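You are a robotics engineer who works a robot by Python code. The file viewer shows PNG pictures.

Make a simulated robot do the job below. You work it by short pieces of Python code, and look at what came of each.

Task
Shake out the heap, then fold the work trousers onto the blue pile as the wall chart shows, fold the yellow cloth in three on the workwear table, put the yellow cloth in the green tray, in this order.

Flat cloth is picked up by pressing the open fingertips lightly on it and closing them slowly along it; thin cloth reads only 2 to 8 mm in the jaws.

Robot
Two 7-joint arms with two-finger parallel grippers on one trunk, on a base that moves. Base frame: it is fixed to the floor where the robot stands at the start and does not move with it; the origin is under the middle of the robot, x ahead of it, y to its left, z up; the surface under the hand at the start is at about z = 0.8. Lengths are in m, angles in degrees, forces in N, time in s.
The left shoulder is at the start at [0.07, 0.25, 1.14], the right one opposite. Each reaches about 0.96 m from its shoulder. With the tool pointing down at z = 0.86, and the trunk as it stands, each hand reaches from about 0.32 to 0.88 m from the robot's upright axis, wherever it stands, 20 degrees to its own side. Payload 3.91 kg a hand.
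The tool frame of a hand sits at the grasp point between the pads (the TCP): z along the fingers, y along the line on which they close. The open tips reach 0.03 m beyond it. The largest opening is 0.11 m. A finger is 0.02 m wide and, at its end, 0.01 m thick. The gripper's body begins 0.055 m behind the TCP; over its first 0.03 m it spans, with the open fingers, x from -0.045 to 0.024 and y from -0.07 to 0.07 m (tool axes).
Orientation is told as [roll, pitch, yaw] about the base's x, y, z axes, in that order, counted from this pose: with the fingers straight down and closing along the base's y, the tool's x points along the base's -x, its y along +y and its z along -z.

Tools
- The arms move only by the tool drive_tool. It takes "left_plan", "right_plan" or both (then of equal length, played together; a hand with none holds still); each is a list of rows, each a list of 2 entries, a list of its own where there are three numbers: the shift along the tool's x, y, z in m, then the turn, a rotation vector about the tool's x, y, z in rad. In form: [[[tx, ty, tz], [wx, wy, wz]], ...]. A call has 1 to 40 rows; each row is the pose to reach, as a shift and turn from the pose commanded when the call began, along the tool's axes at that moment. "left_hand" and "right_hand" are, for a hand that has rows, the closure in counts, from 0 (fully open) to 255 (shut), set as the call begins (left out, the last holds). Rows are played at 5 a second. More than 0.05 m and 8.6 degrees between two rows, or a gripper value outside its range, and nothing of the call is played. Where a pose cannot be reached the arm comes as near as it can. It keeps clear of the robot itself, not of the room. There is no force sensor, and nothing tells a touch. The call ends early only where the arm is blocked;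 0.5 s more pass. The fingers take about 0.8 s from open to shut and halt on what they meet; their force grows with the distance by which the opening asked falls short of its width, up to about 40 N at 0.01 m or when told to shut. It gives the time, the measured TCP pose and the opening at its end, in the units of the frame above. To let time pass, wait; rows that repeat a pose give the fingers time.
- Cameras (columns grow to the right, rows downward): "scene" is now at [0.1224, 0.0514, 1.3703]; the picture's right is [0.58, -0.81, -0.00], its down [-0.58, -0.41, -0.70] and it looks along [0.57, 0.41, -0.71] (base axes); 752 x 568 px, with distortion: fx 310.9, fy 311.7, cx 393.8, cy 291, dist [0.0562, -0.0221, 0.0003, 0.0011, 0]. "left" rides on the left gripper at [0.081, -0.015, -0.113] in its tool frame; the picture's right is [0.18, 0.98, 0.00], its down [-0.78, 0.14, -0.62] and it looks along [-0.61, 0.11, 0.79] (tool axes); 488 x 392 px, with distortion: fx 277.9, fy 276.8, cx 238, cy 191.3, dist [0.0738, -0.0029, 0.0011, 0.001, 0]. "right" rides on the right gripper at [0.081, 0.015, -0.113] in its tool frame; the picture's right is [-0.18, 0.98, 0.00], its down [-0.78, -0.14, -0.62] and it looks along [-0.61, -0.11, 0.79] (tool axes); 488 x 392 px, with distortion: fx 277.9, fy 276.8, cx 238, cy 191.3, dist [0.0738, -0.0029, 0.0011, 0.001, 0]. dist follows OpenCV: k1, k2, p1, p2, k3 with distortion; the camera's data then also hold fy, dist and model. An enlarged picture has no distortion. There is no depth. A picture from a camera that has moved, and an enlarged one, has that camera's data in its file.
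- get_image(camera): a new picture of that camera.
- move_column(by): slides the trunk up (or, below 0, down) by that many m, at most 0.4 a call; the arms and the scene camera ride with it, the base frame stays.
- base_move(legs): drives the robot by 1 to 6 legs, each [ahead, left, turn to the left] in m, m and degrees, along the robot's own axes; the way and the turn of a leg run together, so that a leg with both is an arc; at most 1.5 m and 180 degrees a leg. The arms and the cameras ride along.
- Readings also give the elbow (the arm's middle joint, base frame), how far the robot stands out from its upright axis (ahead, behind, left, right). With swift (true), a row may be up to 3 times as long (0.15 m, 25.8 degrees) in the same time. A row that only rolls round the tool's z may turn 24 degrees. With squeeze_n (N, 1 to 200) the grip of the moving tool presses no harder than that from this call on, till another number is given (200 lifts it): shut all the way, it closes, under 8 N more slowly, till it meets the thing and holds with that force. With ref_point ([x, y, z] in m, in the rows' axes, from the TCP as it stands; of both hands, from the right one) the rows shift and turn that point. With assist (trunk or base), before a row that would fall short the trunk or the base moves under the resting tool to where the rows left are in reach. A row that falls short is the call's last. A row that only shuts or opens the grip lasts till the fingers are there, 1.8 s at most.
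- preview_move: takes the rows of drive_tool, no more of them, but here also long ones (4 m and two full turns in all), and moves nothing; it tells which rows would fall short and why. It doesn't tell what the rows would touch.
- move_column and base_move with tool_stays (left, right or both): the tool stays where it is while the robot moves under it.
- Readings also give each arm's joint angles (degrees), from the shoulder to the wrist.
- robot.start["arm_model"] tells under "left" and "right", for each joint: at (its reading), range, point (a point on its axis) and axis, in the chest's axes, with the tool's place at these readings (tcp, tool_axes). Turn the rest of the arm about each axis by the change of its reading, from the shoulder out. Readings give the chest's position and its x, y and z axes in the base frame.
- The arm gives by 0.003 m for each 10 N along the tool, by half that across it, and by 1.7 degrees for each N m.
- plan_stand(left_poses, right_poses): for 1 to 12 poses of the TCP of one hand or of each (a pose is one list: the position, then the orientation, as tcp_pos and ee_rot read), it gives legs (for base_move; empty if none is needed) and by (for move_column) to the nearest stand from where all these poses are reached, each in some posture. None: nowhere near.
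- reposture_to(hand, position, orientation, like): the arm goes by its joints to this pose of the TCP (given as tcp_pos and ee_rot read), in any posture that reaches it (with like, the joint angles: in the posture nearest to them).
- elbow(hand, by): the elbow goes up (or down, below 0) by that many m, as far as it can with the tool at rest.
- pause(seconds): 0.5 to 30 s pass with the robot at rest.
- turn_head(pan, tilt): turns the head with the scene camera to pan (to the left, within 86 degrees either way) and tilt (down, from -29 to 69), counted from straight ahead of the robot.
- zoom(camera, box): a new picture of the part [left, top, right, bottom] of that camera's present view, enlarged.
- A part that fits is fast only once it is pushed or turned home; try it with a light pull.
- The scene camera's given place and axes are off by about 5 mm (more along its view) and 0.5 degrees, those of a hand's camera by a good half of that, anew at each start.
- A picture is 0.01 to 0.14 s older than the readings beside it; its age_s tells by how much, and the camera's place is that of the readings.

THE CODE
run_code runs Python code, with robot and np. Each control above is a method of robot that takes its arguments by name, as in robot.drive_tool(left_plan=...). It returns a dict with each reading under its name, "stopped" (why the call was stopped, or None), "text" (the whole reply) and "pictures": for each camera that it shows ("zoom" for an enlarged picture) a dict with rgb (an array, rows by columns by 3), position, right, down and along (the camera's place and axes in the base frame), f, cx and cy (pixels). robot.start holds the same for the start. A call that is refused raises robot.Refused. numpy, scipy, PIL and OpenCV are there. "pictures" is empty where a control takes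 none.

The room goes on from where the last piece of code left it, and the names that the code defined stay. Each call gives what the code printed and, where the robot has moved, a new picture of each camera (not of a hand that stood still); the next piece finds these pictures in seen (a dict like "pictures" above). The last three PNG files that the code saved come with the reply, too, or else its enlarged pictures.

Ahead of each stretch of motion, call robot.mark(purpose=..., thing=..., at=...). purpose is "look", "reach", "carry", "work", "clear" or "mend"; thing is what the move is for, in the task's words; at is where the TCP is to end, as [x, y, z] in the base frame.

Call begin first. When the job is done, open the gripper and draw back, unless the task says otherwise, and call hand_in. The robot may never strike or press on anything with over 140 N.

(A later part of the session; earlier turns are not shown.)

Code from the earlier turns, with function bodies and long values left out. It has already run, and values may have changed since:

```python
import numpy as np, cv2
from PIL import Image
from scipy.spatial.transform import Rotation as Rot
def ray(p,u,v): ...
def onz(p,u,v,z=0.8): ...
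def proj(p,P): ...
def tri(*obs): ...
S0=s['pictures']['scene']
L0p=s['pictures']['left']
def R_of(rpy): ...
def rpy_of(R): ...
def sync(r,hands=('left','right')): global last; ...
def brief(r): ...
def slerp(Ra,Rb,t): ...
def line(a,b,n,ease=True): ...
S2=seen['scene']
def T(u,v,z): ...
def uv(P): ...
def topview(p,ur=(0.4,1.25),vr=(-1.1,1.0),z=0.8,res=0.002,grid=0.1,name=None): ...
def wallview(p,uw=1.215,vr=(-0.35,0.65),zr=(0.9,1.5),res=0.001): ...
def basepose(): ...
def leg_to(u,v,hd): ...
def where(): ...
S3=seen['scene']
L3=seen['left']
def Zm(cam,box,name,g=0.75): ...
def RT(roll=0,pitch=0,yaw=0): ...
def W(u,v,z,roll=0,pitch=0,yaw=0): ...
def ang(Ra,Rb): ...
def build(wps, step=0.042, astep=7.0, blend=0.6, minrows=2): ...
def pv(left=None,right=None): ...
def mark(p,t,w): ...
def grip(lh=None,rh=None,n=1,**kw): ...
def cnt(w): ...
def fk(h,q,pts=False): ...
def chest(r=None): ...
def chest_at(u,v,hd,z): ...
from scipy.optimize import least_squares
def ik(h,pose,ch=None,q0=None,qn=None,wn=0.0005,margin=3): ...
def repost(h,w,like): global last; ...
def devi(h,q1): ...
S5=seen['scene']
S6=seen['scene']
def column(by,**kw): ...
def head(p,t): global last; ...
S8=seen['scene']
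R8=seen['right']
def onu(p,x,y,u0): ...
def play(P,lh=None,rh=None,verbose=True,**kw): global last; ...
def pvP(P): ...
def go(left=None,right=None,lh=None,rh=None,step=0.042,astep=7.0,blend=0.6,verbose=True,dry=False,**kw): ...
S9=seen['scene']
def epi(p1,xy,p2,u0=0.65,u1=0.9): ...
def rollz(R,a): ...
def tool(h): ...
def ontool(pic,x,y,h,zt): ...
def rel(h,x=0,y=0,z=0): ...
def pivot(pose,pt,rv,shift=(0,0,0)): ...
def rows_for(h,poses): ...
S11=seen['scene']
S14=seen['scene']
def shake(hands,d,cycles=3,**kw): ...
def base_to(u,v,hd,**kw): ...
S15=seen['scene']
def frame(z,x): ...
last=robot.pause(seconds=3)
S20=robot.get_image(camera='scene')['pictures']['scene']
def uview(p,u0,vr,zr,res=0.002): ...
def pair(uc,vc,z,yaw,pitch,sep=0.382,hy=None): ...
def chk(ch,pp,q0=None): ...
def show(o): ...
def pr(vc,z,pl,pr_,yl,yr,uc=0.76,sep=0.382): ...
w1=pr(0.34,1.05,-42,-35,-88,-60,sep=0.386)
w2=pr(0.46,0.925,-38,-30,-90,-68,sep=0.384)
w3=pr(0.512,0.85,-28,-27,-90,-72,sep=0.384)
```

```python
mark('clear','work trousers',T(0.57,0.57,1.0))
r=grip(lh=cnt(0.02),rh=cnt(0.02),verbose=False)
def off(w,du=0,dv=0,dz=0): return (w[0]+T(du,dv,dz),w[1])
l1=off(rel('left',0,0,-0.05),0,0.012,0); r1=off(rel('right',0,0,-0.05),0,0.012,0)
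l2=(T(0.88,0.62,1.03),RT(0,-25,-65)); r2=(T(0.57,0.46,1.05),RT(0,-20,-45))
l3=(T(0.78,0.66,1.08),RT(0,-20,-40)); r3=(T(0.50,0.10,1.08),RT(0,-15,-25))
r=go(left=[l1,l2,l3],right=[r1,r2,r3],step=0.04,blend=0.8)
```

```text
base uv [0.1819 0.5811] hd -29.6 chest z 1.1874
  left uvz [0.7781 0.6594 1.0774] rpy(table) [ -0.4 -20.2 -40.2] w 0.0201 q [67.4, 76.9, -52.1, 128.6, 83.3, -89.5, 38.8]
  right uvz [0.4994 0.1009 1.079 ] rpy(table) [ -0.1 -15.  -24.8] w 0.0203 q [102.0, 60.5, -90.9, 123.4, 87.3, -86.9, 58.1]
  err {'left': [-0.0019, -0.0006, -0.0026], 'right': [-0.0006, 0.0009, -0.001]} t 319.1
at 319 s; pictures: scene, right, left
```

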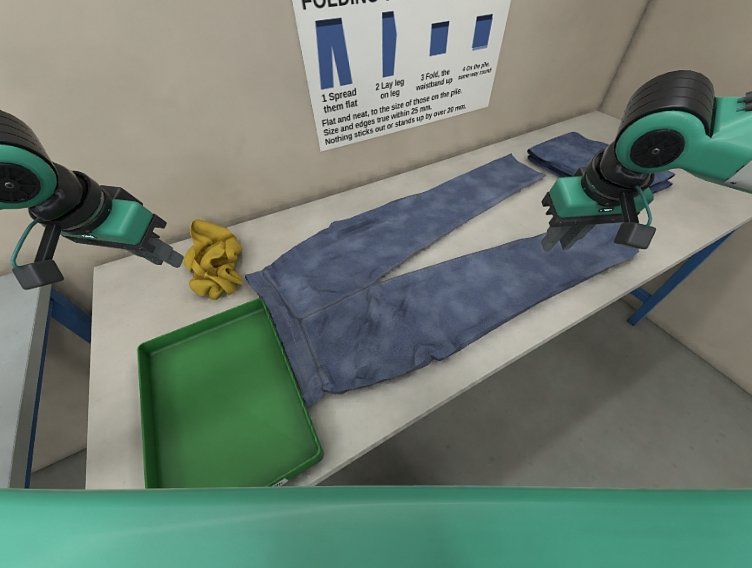

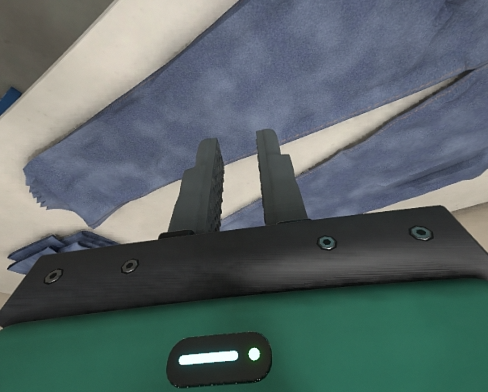

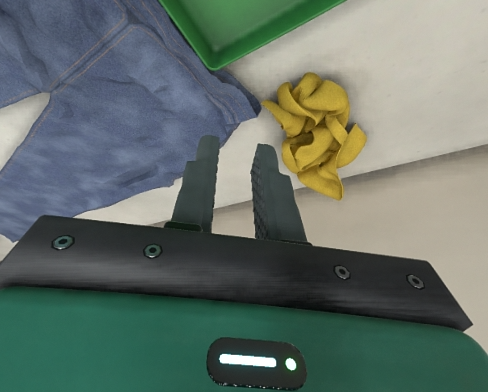

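```python
S21=seen['scene']; L21=seen['left']; R21=seen['right']
a=Zm('scene',[225,200,465,420],'a.png',0.6)
Ya=Zm('left',[240,50,400,215],'y.png',0.8)
b=Zm('right',[10,130,130,250],'b.png',0.6)
mark('reach','work trousers',T(0.95,0.5,0.84))
r=base_to(0.2,0.03,0); head(0,50); where()
Image.fromarray(topview(robot.get_image(camera='scene')['pictures']['scene'],(0.4,1.22),(-0.85,0.75),z=0.805,res=0.0014)).save('c.png')
```

```text
base uv [0.198  0.0353] hd -0.5 chest z 1.1863
  left uvz [0.6818 0.3876 1.0787] rpy(table) [ -0.1 -20.3 -11. ] w 0.0201 q [67.5, 76.7, -52.1, 128.6, 83.0, -89.8, 38.9]
  right uvz [ 0.7102 -0.2376  1.0803] rpy(table) [ -0.2 -15.    4.4] w 0.0203 q [102.1, 60.6, -90.9, 123.4, 87.3, -86.9, 58.0]
at 324 s; pictures: scene, right, left, y.png, b.png, c.png
```

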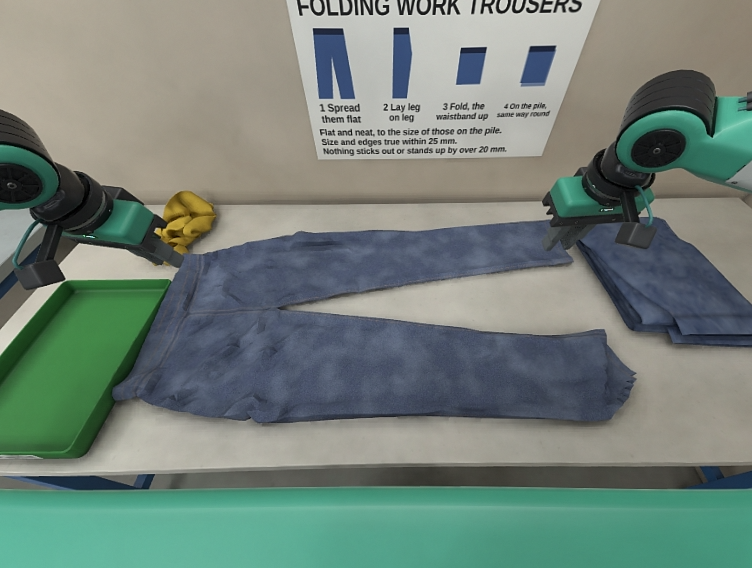

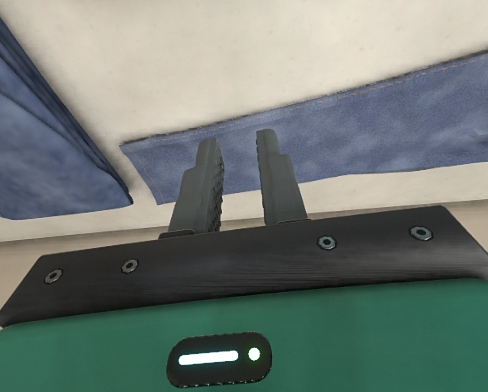

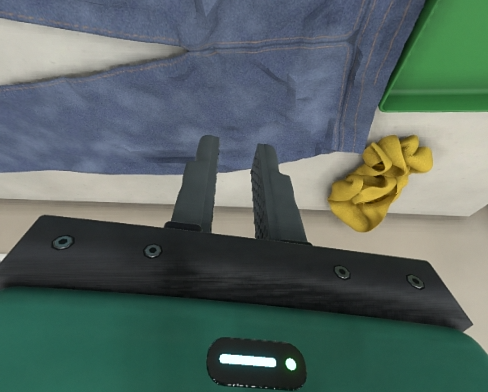

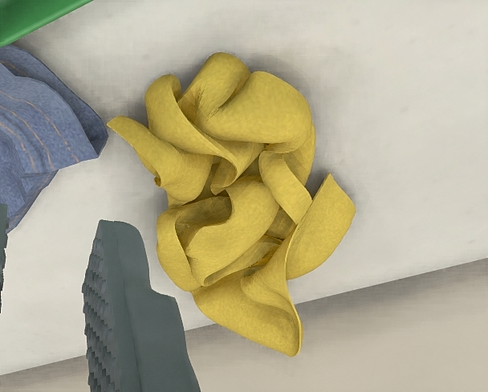

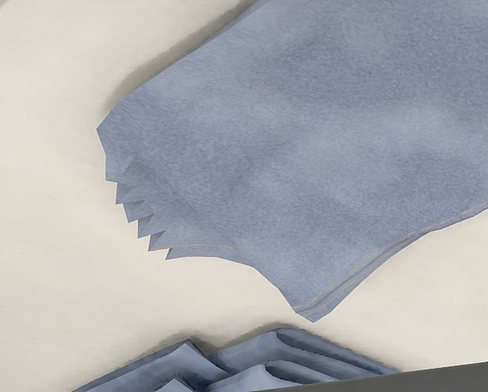

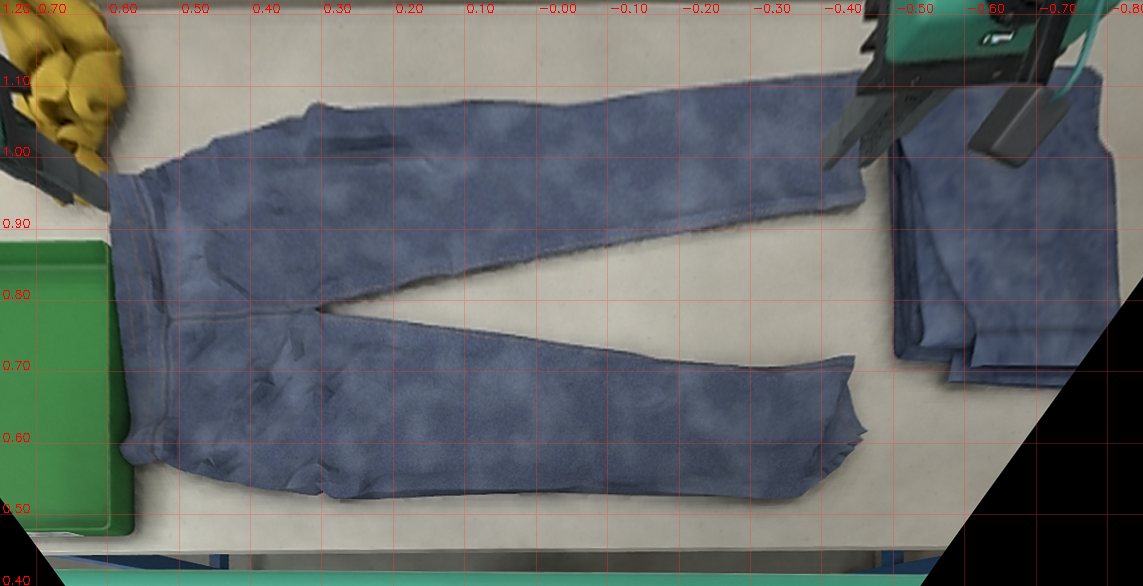

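```python
S22=seen['scene']; R22=seen['right']; L22=seen['left']
a=Zm('scene',[530,310,680,440],'a.png',0.55)
b=Zm('scene',[95,225,345,440],'b.png',0.55)
c_=Zm('scene',[300,290,600,450],'c.png',0.55)
```

```text
at 324 s; pictures: a.png, b.png, c.png
```

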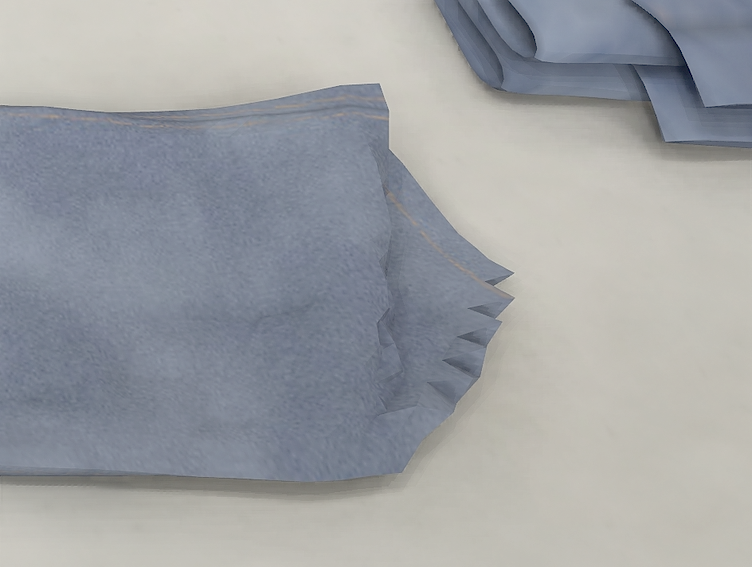

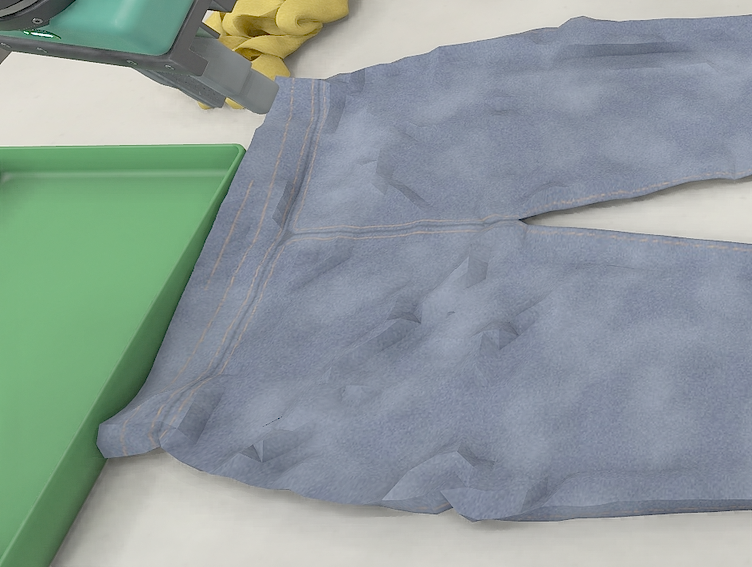

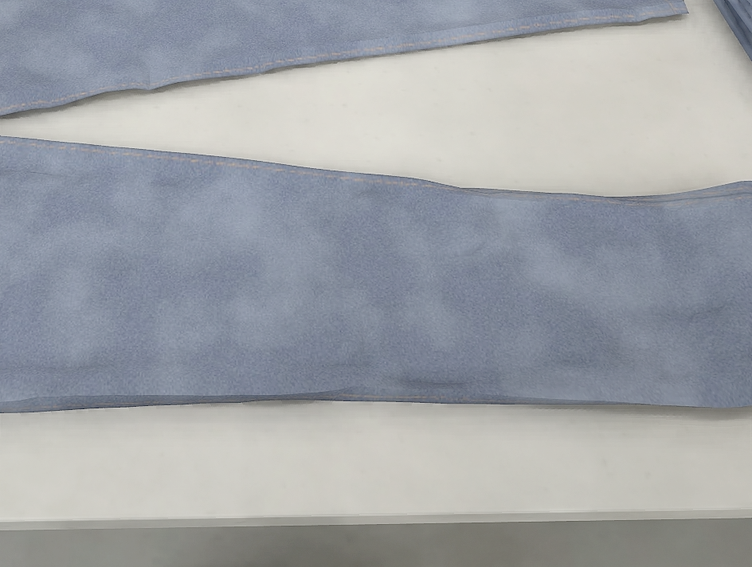

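```python
w=W(0.56,-0.44,0.95,0,0,20)
mark('reach','hem of the work trousers',W(0.59,-0.44,0.83))
r=go(right=[w],rh=cnt(0.07))
a=Zm('right',[110,0,430,240],'a.png',0.55)
```

```text
base uv [0.198  0.0353] hd -0.5 chest z 1.1863
  left uvz [0.6819 0.3871 1.0788] rpy(table) [ -0.  -20.2 -11. ] w 0.0201 q [67.5, 76.6, -52.2, 128.5, 82.9, -89.9, 38.8]
  right uvz [ 0.5592 -0.4384  0.9498] rpy(table) [ 0.2  0.  20. ] w 0.0697 q [87.8, 96.4, -96.3, 128.8, 85.0, -83.1, 11.9]
  err {'right': [-0.0008, 0.0016, -0.0002]} t 325.7
at 326 s; pictures: scene, right, a.png
```

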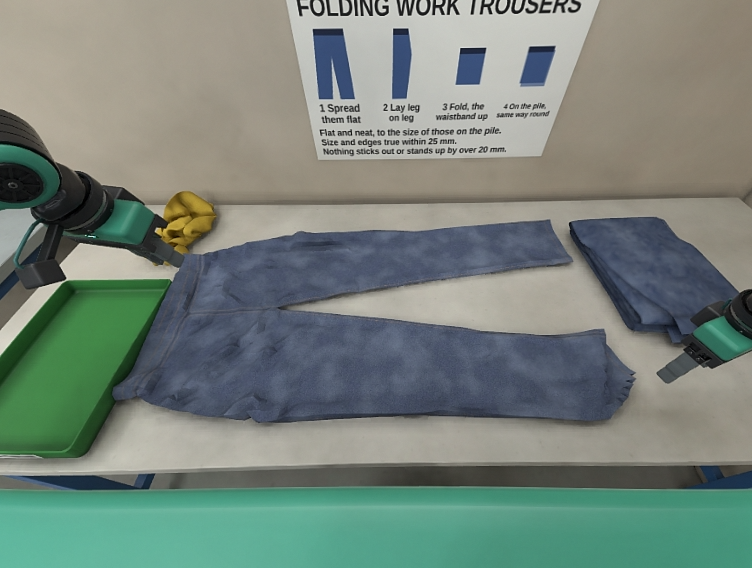

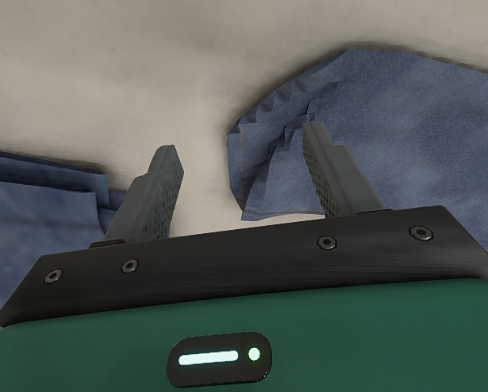

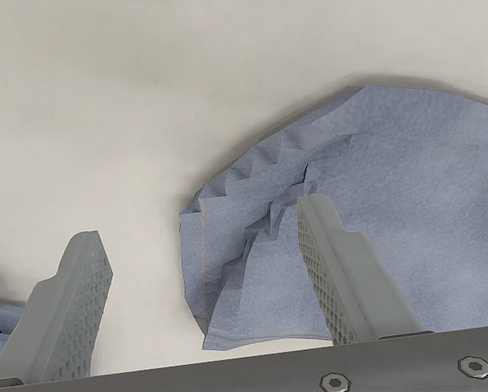

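```python
B23=a
A23=Zm('scene',[530,310,680,440],'a.png',0.55)
for n,p1,p2 in [('inseam',(380,84),(203,349)),('tip',(513,272),(180,214)),('st',(513,298),(197,193)),('outer',(402,472),(362,87))]:
    X,e=tri((A23,*p1),(B23,*p2)); print(n,uv(X),np.round(e,4))
S23=seen['scene']
for n,p1,p2 in [('farhem in',(572,262),(120,146)),('farhem out',(550,220),(159,204))]:
    X,e=tri((S23,*p1),(R22,*p2)); print(n,uv(X),np.round(e,4))
X,e=tri((S23,278,308),(L22,188,49),(L21,50,93),(S21,367,286)); print('crotch',uv(X),np.round(e,4))
```

```text
inseam [ 0.69   -0.4133  0.8458] [0.004 0.004]
tip [ 0.5992 -0.4429  0.8305] [0.0043 0.0043]
st [ 0.5848 -0.4353  0.8324] [0.0053 0.0053]
outer [ 0.5163 -0.3613  0.822 ] [0.0031 0.0031]
farhem in [ 0.8876 -0.4219  0.8484] [0.0035 0.0035]
farhem out [ 1.0606 -0.4226  0.8418] [0.0057 0.0057]
crotch [0.7787 0.3099 0.8119] [0.0065 0.0054 0.0051 0.0131]
at 326 s; pictures: a.png
```

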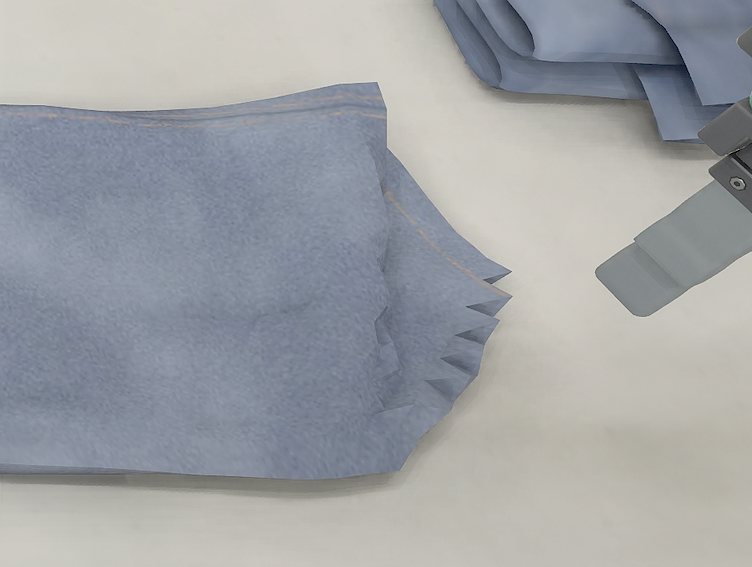

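```python
def tips(h,r=None):
    r=r or last; p=np.array(r[h+'_tcp_pos']); R=R_of(r[h+'_ee_rot']); w=r[h+'_width']; out=[]
    for sgn in(1,-1):
        out.append([p+R@np.array([x,sgn*(w/2+y),0.03]) for x,y in((0.01,0),(0.01,0.01),(-0.01,0.01),(-0.01,0))])
    return np.array(out)
def draw(p,polys,name,g=0.6,col=(255,0,0)):
    im=np.ascontiguousarray(np.clip((p['rgb']/255.)**g*255,0,255).astype(np.uint8))
    for P in polys: cv2.polylines(im,[(proj(p,np.array(P))*16).astype(np.int32)],True,col,1,cv2.LINE_AA,4)
    if name: Image.fromarray(im).save(name)
    return im
z1=Zm('scene',[640,335,720,395],'a.png'); draw(z1,tips('right'),'a.png')
z2=Zm('scene',[130,220,210,280],'b.png'); draw(z2,tips('left'),'b.png')
z3=Zm('right',[130,90,370,200],'c.png'); i1=draw(z3,tips('right'),None)
z4=Zm('left',[150,100,330,220],'c.png'); i2=draw(z4,tips('left'),None)
Image.fromarray(np.hstack([i1,i2])).save('c.png')
```

```text
at 326 s; pictures: a.png, b.png, c.png
```

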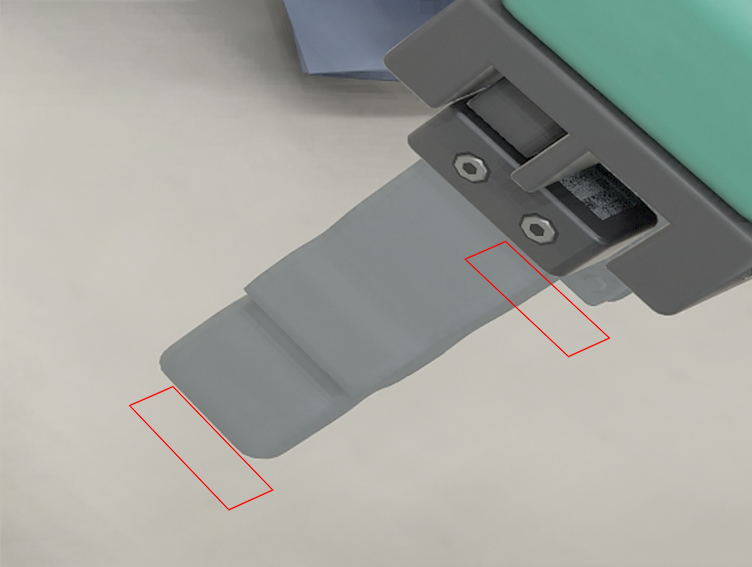

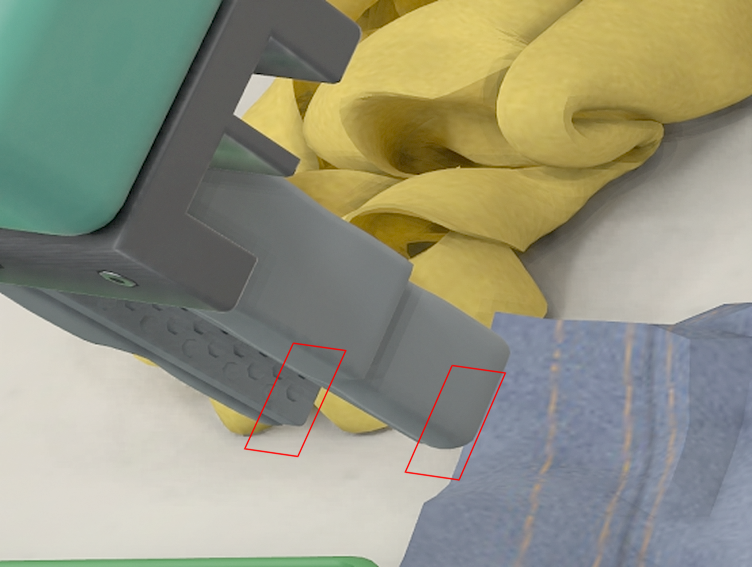

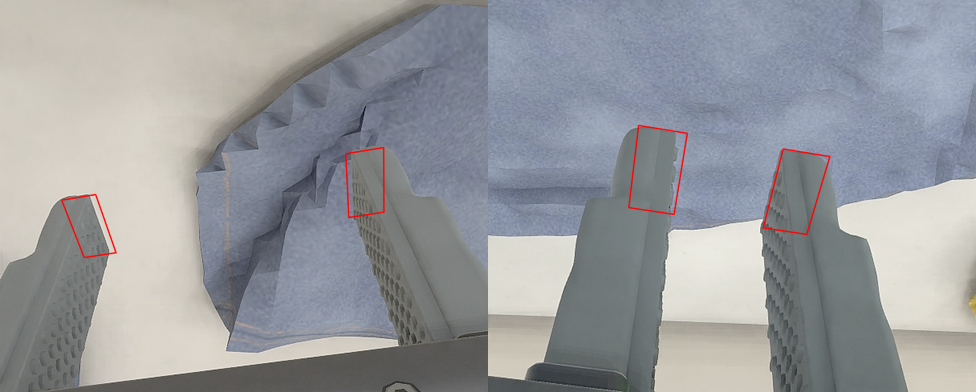

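```python
import time
PICS=[('scene',p) for p in (S0,S2,S3,S5,S6,S8,S9,S11,S14,S15,S20,S21,S23)]+[('right',p) for p in (R8,R21,R22)]+[('left',p) for p in (L0p,L3,L21,L22)]
sift=cv2.SIFT_create(contrastThreshold=0.02)
FE=[]
for c,p in PICS:
    g=cv2.resize(cv2.cvtColor(np.ascontiguousarray(p['rgb']),cv2.COLOR_RGB2GRAY),None,fx=2,fy=2,interpolation=cv2.INTER_CUBIC)
    k,d=sift.detectAndCompute(g,None); xy=(np.array([q.pt for q in k])-0.25+0.5)/2-0.5
    K=np.array([[p['f'],0,p['cx']],[0,p['fy'],p['cy']],[0,0,1]])
    n=cv2.undistortPoints(xy.reshape(-1,1,2),K,np.array(p['dist'],float)).reshape(-1,2)
    n=np.c_[n,np.ones(len(n))]; FE.append((n/np.linalg.norm(n,axis=1)[:,None],d))
def Rc(p): return np.stack([p['right'],p['down'],p['along']],1)
M=[]
bf=cv2.BFMatcher()
for i in range(len(PICS)):
    for j in range(i+1,len(PICS)):
        pi,pj=PICS[i][1],PICS[j][1]
        ms=[m for m,n in bf.knnMatch(FE[i][1],FE[j][1],k=2) if m.distance<0.72*n.distance]
        if not ms: continue
        a_=FE[i][0][[m.queryIdx for m in ms]]; b_=FE[j][0][[m.trainIdx for m in ms]]
        wa=a_@Rc(pi).T; wb=b_@Rc(pj).T; oa,ob=pi['position'],pj['position']
        cr=np.cross(wa,wb); n2=(cr**2).sum(1)+1e-12; d=ob-oa
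        ta=(np.cross(d,wb)*cr).sum(1)/n2; tb=(np.cross(d,wa)*cr).sum(1)/n2
        Xa=oa+wa*ta[:,None]; Xb=ob+wb*tb[:,None]; X=uv((Xa+Xb)/2); gap=np.linalg.norm(Xa-Xb,axis=1)
        ok=(gap<0.03)&(ta>0.1)&(tb>0.1)&(n2>0.01)&(((X[:,0]>1.15)&(X[:,0]<1.3)&(X[:,2]>0.9))|((X[:,2]>0.76)&(X[:,2]<0.93)&(X[:,0]>0.4)&(X[:,0]<1.25)&((X[:,1]>0.6)|(X[:,1]<-0.5))))
        if ok.sum(): M.append((i,j,a_[ok],b_[ok],X[ok]))
print(len(M),sum(len(m[2]) for m in M),{(a,b):sum(len(m[2]) for m in M if PICS[m[0]][0]==a and PICS[m[1]][0]==b) for a in('scene','right','left') for b in('scene','right','left')})
```

```text
125 6730 {('scene', 'scene'): 5384, ('scene', 'right'): 1136, ('scene', 'left'): 180, ('right', 'scene'): 0, ('right', 'right'): 0, ('right', 'left'): 0, ('left', 'scene'): 0, ('left', 'right'): 0, ('left', 'left'): 30}
at 326 s; pictures: none, as the robot has not moved
```

```python
CAMS=['scene','right','left']
def fixp(p,x):
    R=Rc(p); q=dict(p); R2=R@Rot.from_rotvec(x[3:]).as_matrix()
    q['position']=np.array(p['position'])+R@x[:3]; q['right'],q['down'],q['along']=R2.T; return q
tr,tl=tips('right'),tips('left')
ANCH=[('scene',z1,tr[0].mean(0),(26,-42)),('scene',z2,tl[1].mean(0),(7,-26)),('right',z3,tr.mean((0,1)),(0,0)),('left',z4,tl.mean((0,1)),(-6,-1))]
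ANCH=[(c,p,X,proj(p,X)[0]+np.array(o)) for c,p,X,o in ANCH]
rng=np.random.default_rng(0)
M2=[(i,j,a_[k],b_[k]) for i,j,a_,b_,X in M for k in [rng.permutation(len(a_))[:25]]]
def res(x):
    cx={c:x[6*k:6*k+6] for k,c in enumerate(CAMS)}; e=x[18:].reshape(-1,6)
    P=[fixp(p,cx[c]+e[k]) for k,(c,p) in enumerate(PICS)]; out=[]
    for i,j,a_,b_ in M2:
        wa=a_@Rc(P[i]).T; wb=b_@Rc(P[j]).T; d=P[j]['position']-P[i]['position']; d=d/np.linalg.norm(d)
        na=np.cross(d,wa); nb=np.cross(d,wb)
        out.append((na*wb).sum(1)/np.sqrt((na**2).sum(1)+(nb**2).sum(1))/0.002)
    o=np.concatenate(out); o=np.sign(o)*np.sqrt(2*np.log1p(o*o/2))*0.5
    an=[(proj(fixp(p,cx[c]),X)[0]-t)/p['f']/(0.0015 if c=='scene' else 0.005) for c,p,X,t in ANCH]
    pri=x[:18]/np.array([.005,.005,.008,.009,.009,.009]+[.003,.003,.004,.005,.005,.005]*2)
    return np.concatenate([o,*an,pri,(e/np.array([.0015]*3+[.002]*3)).ravel()])
t0=time.time(); sol=least_squares(res,np.zeros(18+6*len(PICS)),x_scale=0.003,max_nfev=12)
CAL={c:sol.x[6*k:6*k+6] for k,c in enumerate(CAMS)}
print(time.time()-t0,(res(sol.x*0)**2).sum(),2*sol.cost)
for c in CAMS: print(c,CAL[c][:3]*1000,np.degrees(CAL[c][3:]))
F=lambda c,p: fixp(p,CAL[c])
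for n,p1,p2 in [('inseam',(380,84),(203,349)),('tip',(513,272),(180,214)),('st',(513,298),(197,193)),('outer',(402,472),(362,87))]:
    X,e=tri((F('scene',A23),*p1),(F('right',B23),*p2)); print(n,uv(X),np.round(e,4))
for n,p1,p2 in [('farhem in',(572,262),(120,146)),('farhem out',(550,220),(159,204))]:
    X,e=tri((F('scene',S23),*p1),(F('right',R22),*p2)); print(n,uv(X),np.round(e,4))
X,e=tri((F('scene',S23),278,308),(F('left',L22),188,49),(F('left',L21),50,93),(F('scene',S21),367,286)); print('crotch',uv(X),np.round(e,4))
X,e=tri((F('scene',S0),139,266),(F('scene',S3),54,354),(F('scene',S15),18,484)); print('corner',uv(X),np.round(e,4))
X,e=tri((F('scene',S2),655,306),(F('scene',S14),682,344)); print('cornerR',uv(X),np.round(e,4))
```

```text
28.4840145111084 844.0741083697568 176.21651995313226
scene [-1.6284  4.7806  1.6783] [-0.1163 -0.0576  0.2425]
right [-0.1928 -0.843   2.2036] [-0.2399  0.1057 -0.0517]
left [0.8226 0.1637 0.0829] [0.0118 0.1602 0.0597]
inseam [ 0.6884 -0.4117  0.8417] [0.0003 0.0003]
tip [ 0.599  -0.4421  0.8231] [0.0003 0.0003]
st [ 0.5848 -0.4345  0.8246] [0.0014 0.0014]
outer [ 0.5155 -0.3593  0.8138] [0.0001 0.0001]
farhem in [ 0.9231 -0.4478  0.8055] [0.0006 0.0006]
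farhem out [ 1.0515 -0.4173  0.8442] [0.0005 0.0005]
crotch [0.7783 0.3122 0.8086] [0.0058 0.0048 0.0066 0.0145]
corner [0.4425 0.901  0.8114] [0.0021 0.0019 0.0012]
cornerR [ 0.4583 -1.1086  0.7772] [0.0009 0.0009]
at 326 s; pictures: none, as the robot has not moved
```

```python
def G(c): return F(c,robot.get_image(camera=c)['pictures'][c])
def Zm(cam,box,name,g=0.6):
    p=robot.zoom(camera=cam,box=[int(x) for x in box])['pictures']['zoom']
    if name: Image.fromarray(np.clip((p['rgb']/255.)**g*255,0,255).astype(np.uint8)).save(name)
    return F(cam,p)
wg=W(0.635,-0.437,0.832,0,0,10)
mark('reach','hem of the work trousers',wg)
r=go(right=[off(wg,0,0,0.04),wg],step=0.025,rh=cnt(0.07))
```

```text
base uv [0.198  0.0353] hd -0.5 chest z 1.1881
  left uvz [0.681  0.3867 1.0776] rpy(table) [ -0.1 -20.3 -11. ] w 0.0201 q [67.3, 76.7, -52.3, 128.6, 82.8, -89.7, 38.8]
  right uvz [ 0.6343 -0.4357  0.8344] rpy(table) [ 0.3 -0.1  9.7] w 0.0696 q [80.9, 81.1, -106.2, 113.2, 78.2, -67.4, 24.3]
  err {'right': [-0.0007, 0.0013, 0.0024]} t 327.6
at 328 s; pictures: scene, right
```

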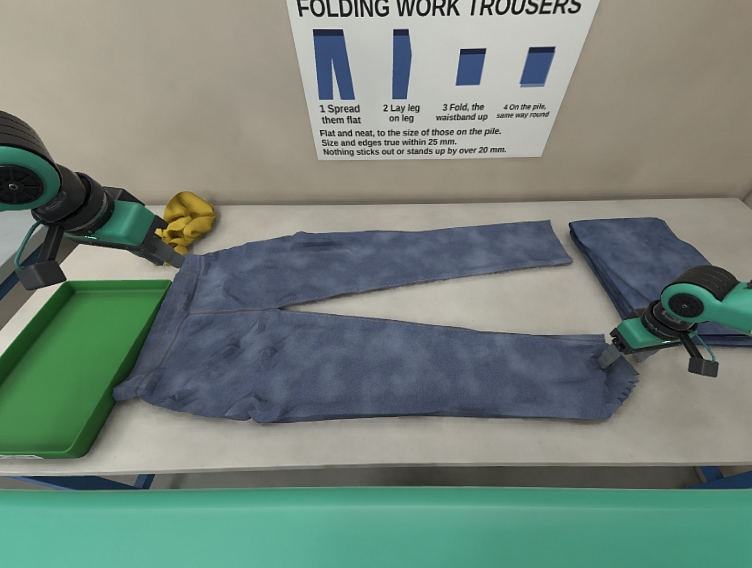

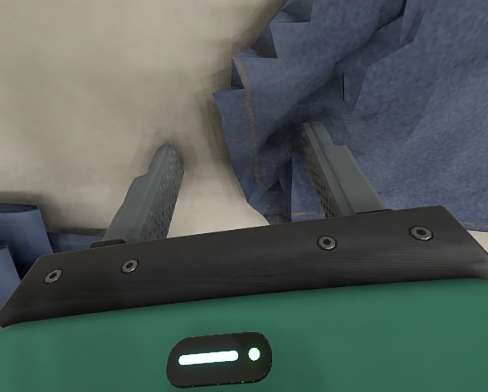

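```python
def pinch(hands,ws=(0.04,0.018),**kw):
    for w in ws: grip(**{('lh' if h=='left' else 'rh'):cnt(w) for h in hands},verbose=False)
    return grip(**{('lh' if h=='left' else 'rh'):255 for h in hands},**kw)
r=pinch(['right'])
w=W(0.635,-0.42,0.97,0,0,10)
mark('mend','hem of the work trousers',w)
r=go(right=[w],step=0.03)
a=Zm('scene',[520,250,720,440],'a.png',0.55)
```

```text
base uv [0.198  0.0353] hd -0.5 chest z 1.188
  left uvz [0.6813 0.3868 1.0774] rpy(table) [ -0.1 -20.3 -11. ] w 0.0201 q [67.3, 76.7, -52.3, 128.6, 82.8, -89.7, 38.8]
  right uvz [ 0.6353 -0.4348  0.8329] rpy(table) [ 0.3 -0.3  9.8] w 0.002 q [80.8, 81.2, -106.1, 113.3, 78.1, -67.2, 24.3]
  err {'right': [0.0003, 0.0022, 0.0009]} t 329.9
base uv [0.198  0.0353] hd -0.5 chest z 1.188
  left uvz [0.6811 0.3876 1.0782] rpy(table) [ -0.1 -20.2 -11. ] w 0.0201 q [67.4, 76.7, -52.2, 128.6, 82.8, -89.7, 38.8]
  right uvz [ 0.6351 -0.4198  0.9717] rpy(table) [ 0.2 -0.2  9.7] w 0.002 q [89.8, 84.7, -94.0, 120.1, 87.9, -86.1, 25.2]
  err {'right': [0.0001, 0.0002, 0.0017]} t 331.6
at 332 s; pictures: scene, right, a.png
```

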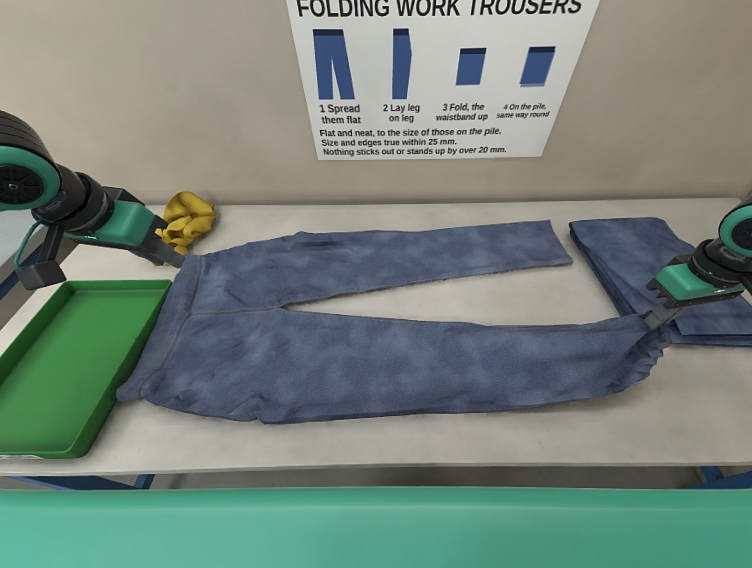

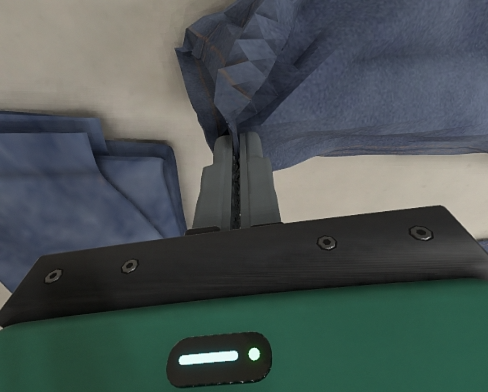

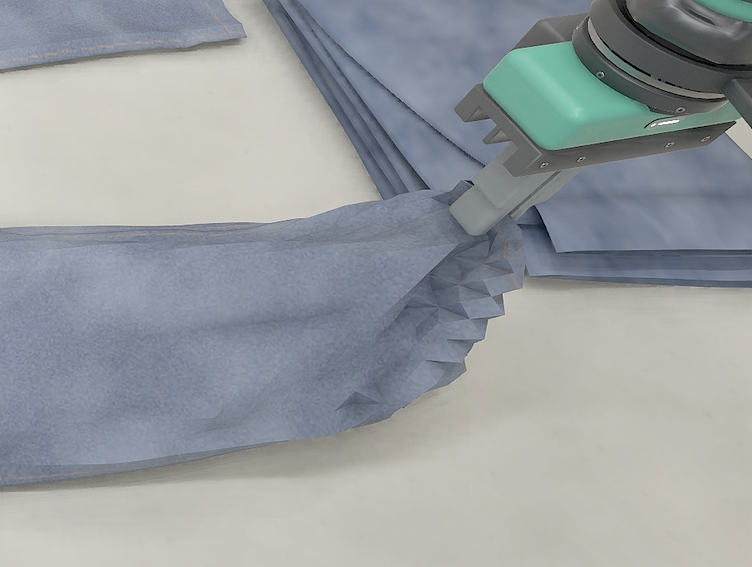

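```python
b=Zm('right',[150,0,330,170],'b.png',0.5)
```

```text
at 332 s; pictures: b.png
```

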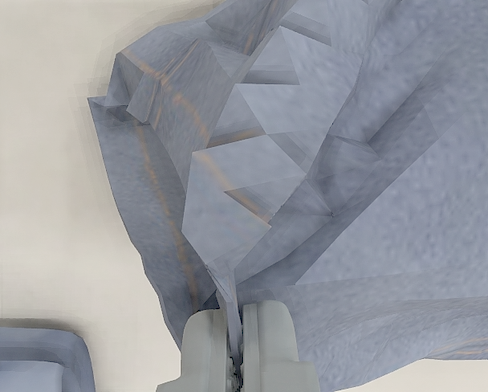

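```python
wl=[W(0.585,-0.425,0.93,0,0,10),W(0.57,-0.432,0.862,0,0,10),W(0.60,-0.44,0.848,0,0,10),W(0.655,-0.445,0.845,0,0,10)]
mark('mend','hem of the work trousers',wl[-1])
r=go(right=wl,step=0.02)
a=Zm('scene',[520,280,720,450],'a.png',0.55)
```

```text
base uv [0.198  0.0353] hd -0.5 chest z 1.1865
  left uvz [0.6811 0.3875 1.0782] rpy(table) [ -0.  -20.2 -11. ] w 0.0201 q [67.8, 76.7, -52.5, 128.6, 83.0, -89.8, 38.9]
  right uvz [ 0.6546 -0.4443  0.845 ] rpy(table) [0.1 0.1 9.7] w 0.002 q [84.6, 79.9, -107.5, 110.5, 80.7, -68.9, 22.1]
  err {'right': [-0.0004, 0.0007, 0.0]} t 335.4
at 335 s; pictures: scene, right, a.png
```

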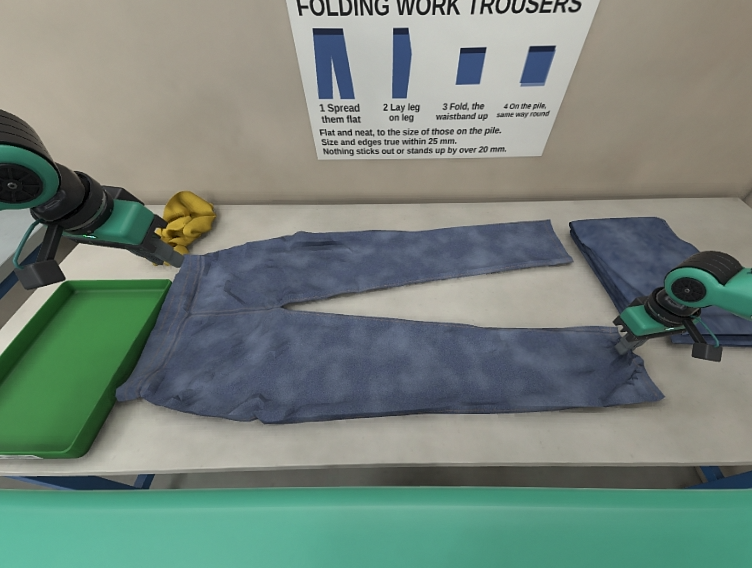

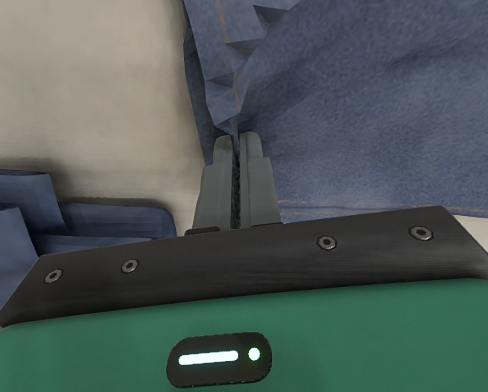

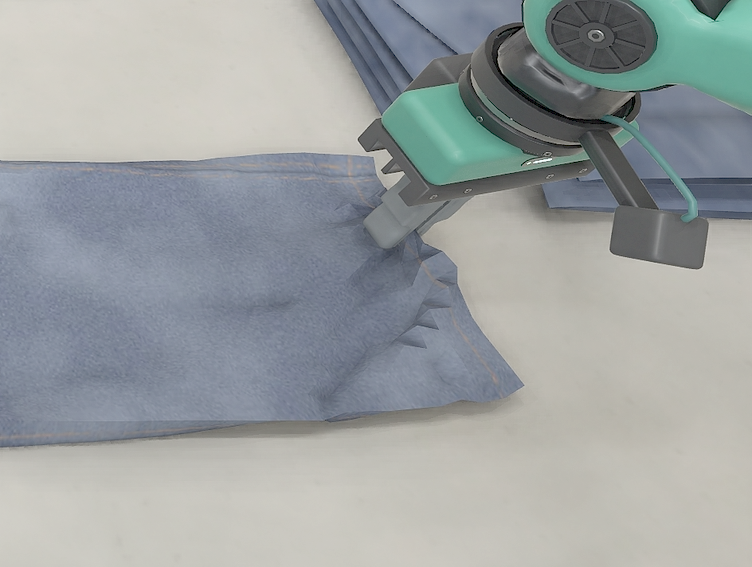

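```python
mark('clear','hem of the work trousers',W(0.7,-0.44,0.95))
r=grip(rh=cnt(0.03),verbose=False)
lw=[W(0.72,0.42,1.05,0,-20,-11),W(0.84,0.50,1.0,0,-15,-5)]
rw=[W(0.66,-0.445,0.92,0,-5,10),W(0.90,-0.40,1.0,0,-25,5)]
mark('reach','far leg of the work trousers',W(1.05,-0.42,0.84))
r=go(left=lw,right=rw,blend=1.5)
S24=G('scene'); L24=G('left'); R24=G('right')
Image.fromarray(topview(S24,(0.4,1.22),(-0.85,0.75),z=0.808,res=0.0014)).save('c.png')
```

```text
base uv [0.198  0.0353] hd -0.5 chest z 1.1863
  left uvz [0.8391 0.5008 0.9992] rpy(table) [ -0.1 -14.9  -5.2] w 0.0201 q [66.9, 65.4, -58.9, 92.4, 76.1, -85.7, 18.7]
  right uvz [ 0.9006 -0.3988  0.9991] rpy(table) [ -0.  -24.9   5. ] w 0.0299 q [94.5, 59.9, -98.0, 87.8, 82.0, -63.0, 25.0]
  err {'left': [-0.0009, 0.0008, -0.0008], 'right': [0.0006, 0.0012, -0.0009]} t 338.5
at 339 s; pictures: scene, right, left, c.png
```

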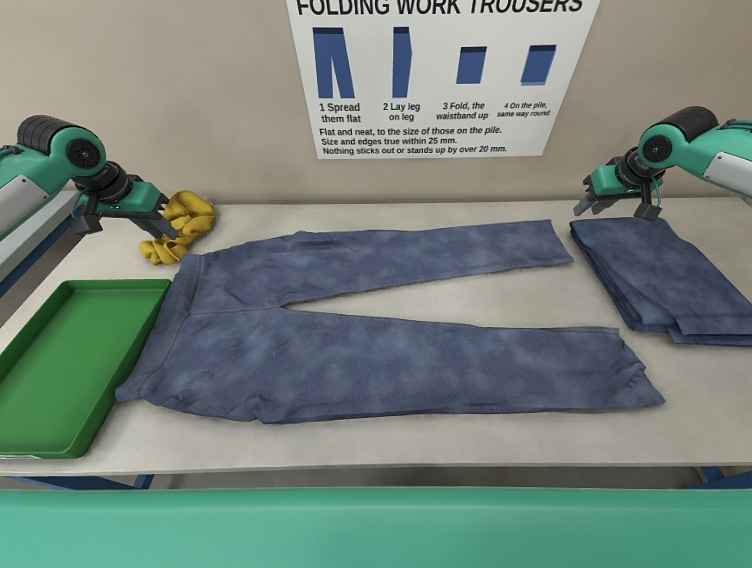

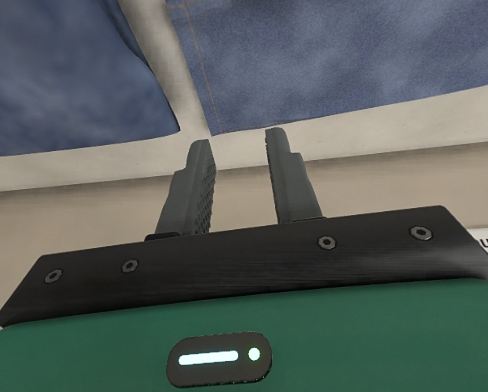

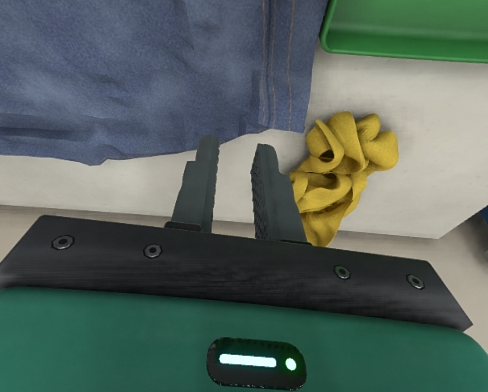

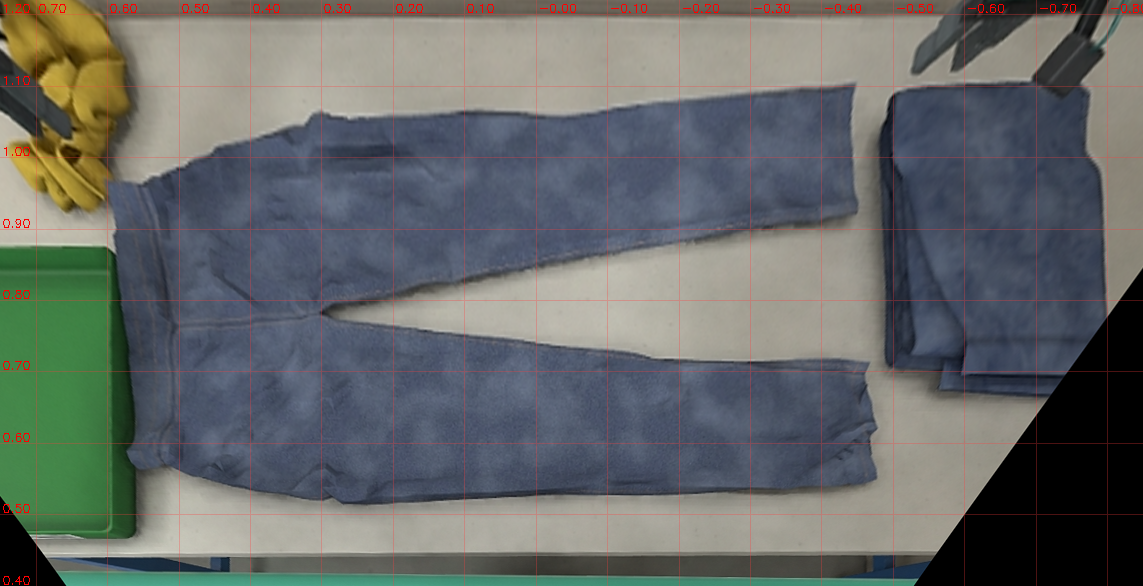

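```python
for n,obs in dict(hemOut=[(S24,550,220),(R24,212,136)],waistOut=[(S24,184,254),(L24,303,133)],band=[(S24,203,255),(L24,272,128)],hip=[(S24,299,231),(L24,96,165)]).items():
    X,e=tri(*obs); print(n,uv(X),np.round(e,4))
Image.fromarray(np.hstack([topview(L24,(0.8,1.15),(0.25,0.7),z=0.81,res=0.001,grid=0.05),topview(R24,(0.85,1.2),(-0.6,-0.15),z=0.81,res=0.001,grid=0.05)])).save('a.png')
for B in [(0.22,0.05,8,1.14),(0.23,0.05,10,1.14),(0.22,0.04,8,1.10),(0.2,0.035,0,1.12)]:
    print(B)
    for pp in [(W(0.955,0.54,0.833,0,10,-90),W(1.095,-0.39,0.833,0,30,90)),(W(0.955,0.54,0.833,0,10,-90),W(1.095,-0.39,0.833,0,30,105)),(W(0.955,0.54,0.833,0,10,-90),W(1.095,-0.39,0.833,0,-30,-75)),(W(0.59,0.52,0.85,30,10,-90),W(0.57,-0.42,0.85,-30,30,90))]:
        print('   ',show(chk(chest_at(*B),pp)))
```

```text
hemOut [ 1.0835 -0.4359  0.8199] [0.0009 0.0009]
waistOut [0.9443 0.5798 0.8292] [0.0013 0.0013]
band [0.9581 0.5456 0.8105] [0. 0.]
hip [1.0517 0.3037 0.8167] [0.0012 0.0012]
(0.22, 0.05, 8, 1.14)
    [76, 26, -78, 37, 68, -85, -86] e0.000/0 | [80, 17, -120, 5, 93, -76, -90] e0.028/2
    [76, 26, -78, 37, 68, -85, -86] e0.000/0 | [80, 21, -107, 10, 78, -70, -99] e0.000/0
    [76, 26, -78, 37, 68, -85, -86] e0.000/0 | [80, 21, -104, 10, 75, -71, 80] e0.000/0
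    [50, 90, -76, 135, 40, -58, -39] e0.000/0 | [43, 106, -90, 141, 13, -66, -20] e0.036/1
(0.23, 0.05, 10, 1.14)
    [77, 24, -78, 38, 68, -85, -86] e0.000/0 | [78, 17, -107, 5, 80, -76, -92] e0.046/6
    [77, 24, -78, 38, 68, -85, -86] e0.000/0 | [84, 32, -111, 31, 77, -72, -89] e0.000/0
    [77, 24, -78, 38, 68, -85, -86] e0.000/0 | [82, 33, -105, 31, 72, -73, 91] e0.000/0
    [50, 88, -76, 135, 40, -59, -40] e0.000/0 | [32, 109, -86, 141, 8, -62, -12] e0.044/2
(0.22, 0.04, 8, 1.1)
    [79, 27, -77, 39, 68, -88, -87] e0.000/0 | [85, 23, -112, 18, 81, -80, -83] e0.016/1
    [79, 27, -77, 39, 68, -88, -87] e0.000/0 | [86, 26, -109, 23, 78, -74, -94] e0.000/0
    [79, 27, -77, 39, 68, -88, -87] e0.000/0 | [85, 26, -105, 23, 73, -75, 86] e0.000/0
    [53, 93, -72, 136, 48, -59, -44] e0.000/0 | [43, 109, -81, 141, 25, -64, -28] e0.059/3
(0.2, 0.035, 0, 1.12)
    [76, 38, -76, 43, 69, -87, -85] e0.000/0 | [82, 8, -118, 5, 89, -77, -88] e0.063/3
    [76, 38, -76, 43, 69, -87, -85] e0.000/0 | [82, 8, -120, 5, 92, -70, -101] e0.044/2
    [76, 38, -76, 43, 69, -87, -85] e0.000/0 | [82, 8, -115, 5, 87, -70, 79] e0.044/2
    [49, 103, -77, 136, 43, -50, -38] e0.000/0 | [66, 91, -97, 141, 24, -79, -33] e0.022/1
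at 339 s; pictures: a.png
```

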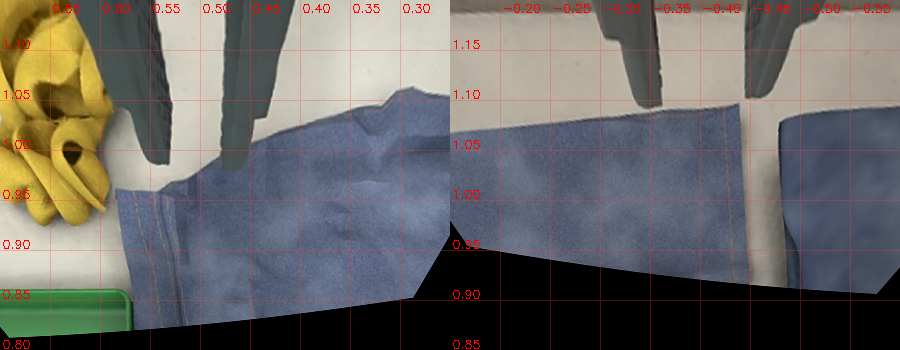

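```python
gl=W(0.953,0.545,0.8335,0,5,-90); gr=W(1.083,-0.385,0.833,0,22,103)
mark('reach','far leg of the work trousers',gr)
r=base_to(0.225,0.045,9); r=column(-0.06); where()
print(show(chk(chest(),(gl,gr))))
r=go(left=[off(gl,0,0,0.07),gl],right=[off(gr,-0.01,0,0.07),gr],lh=cnt(0.065),rh=cnt(0.065),blend=1.0,step=0.03)
a=Zm('left',[100,20,400,240],'a.png'); b=Zm('right',[100,20,400,240],'b.png')
```

```text
base uv [0.2196 0.0439] hd 8.9 chest z 1.1231
  left uvz [0.7792 0.6066 0.94  ] rpy(table) [ -0.1 -15.1   4.2] w 0.0201 q [67.5, 65.5, -59.4, 92.4, 76.3, -85.8, 18.8]
  right uvz [ 0.9884 -0.2687  0.9406] rpy(table) [  0.1 -25.1  14.5] w 0.0299 q [94.9, 59.9, -98.3, 87.8, 82.3, -62.9, 24.9]
[77, 27, -75, 37, 71, -87, -89] e0.000/0 | [85, 32, -107, 31, 82, -75, -91] e0.000/0
base uv [0.2196 0.0439] hd 8.9 chest z 1.1268
  left uvz [0.9547 0.5474 0.8345] rpy(table) [ -0.3   4.8 -89.8] w 0.065 q [76.8, 26.9, -72.5, 37.9, 69.0, -87.6, -88.9]
  right uvz [ 1.0821 -0.3848  0.8326] rpy(table) [  0.5  22.1 102.9] w 0.0647 q [85.6, 33.0, -106.9, 32.3, 81.7, -75.7, -90.2]
  err {'left': [0.0017, 0.0024, 0.001], 'right': [-0.0009, 0.0002, -0.0004]} t 345.6
at 346 s; pictures: scene, right, left, a.png, b.png
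```

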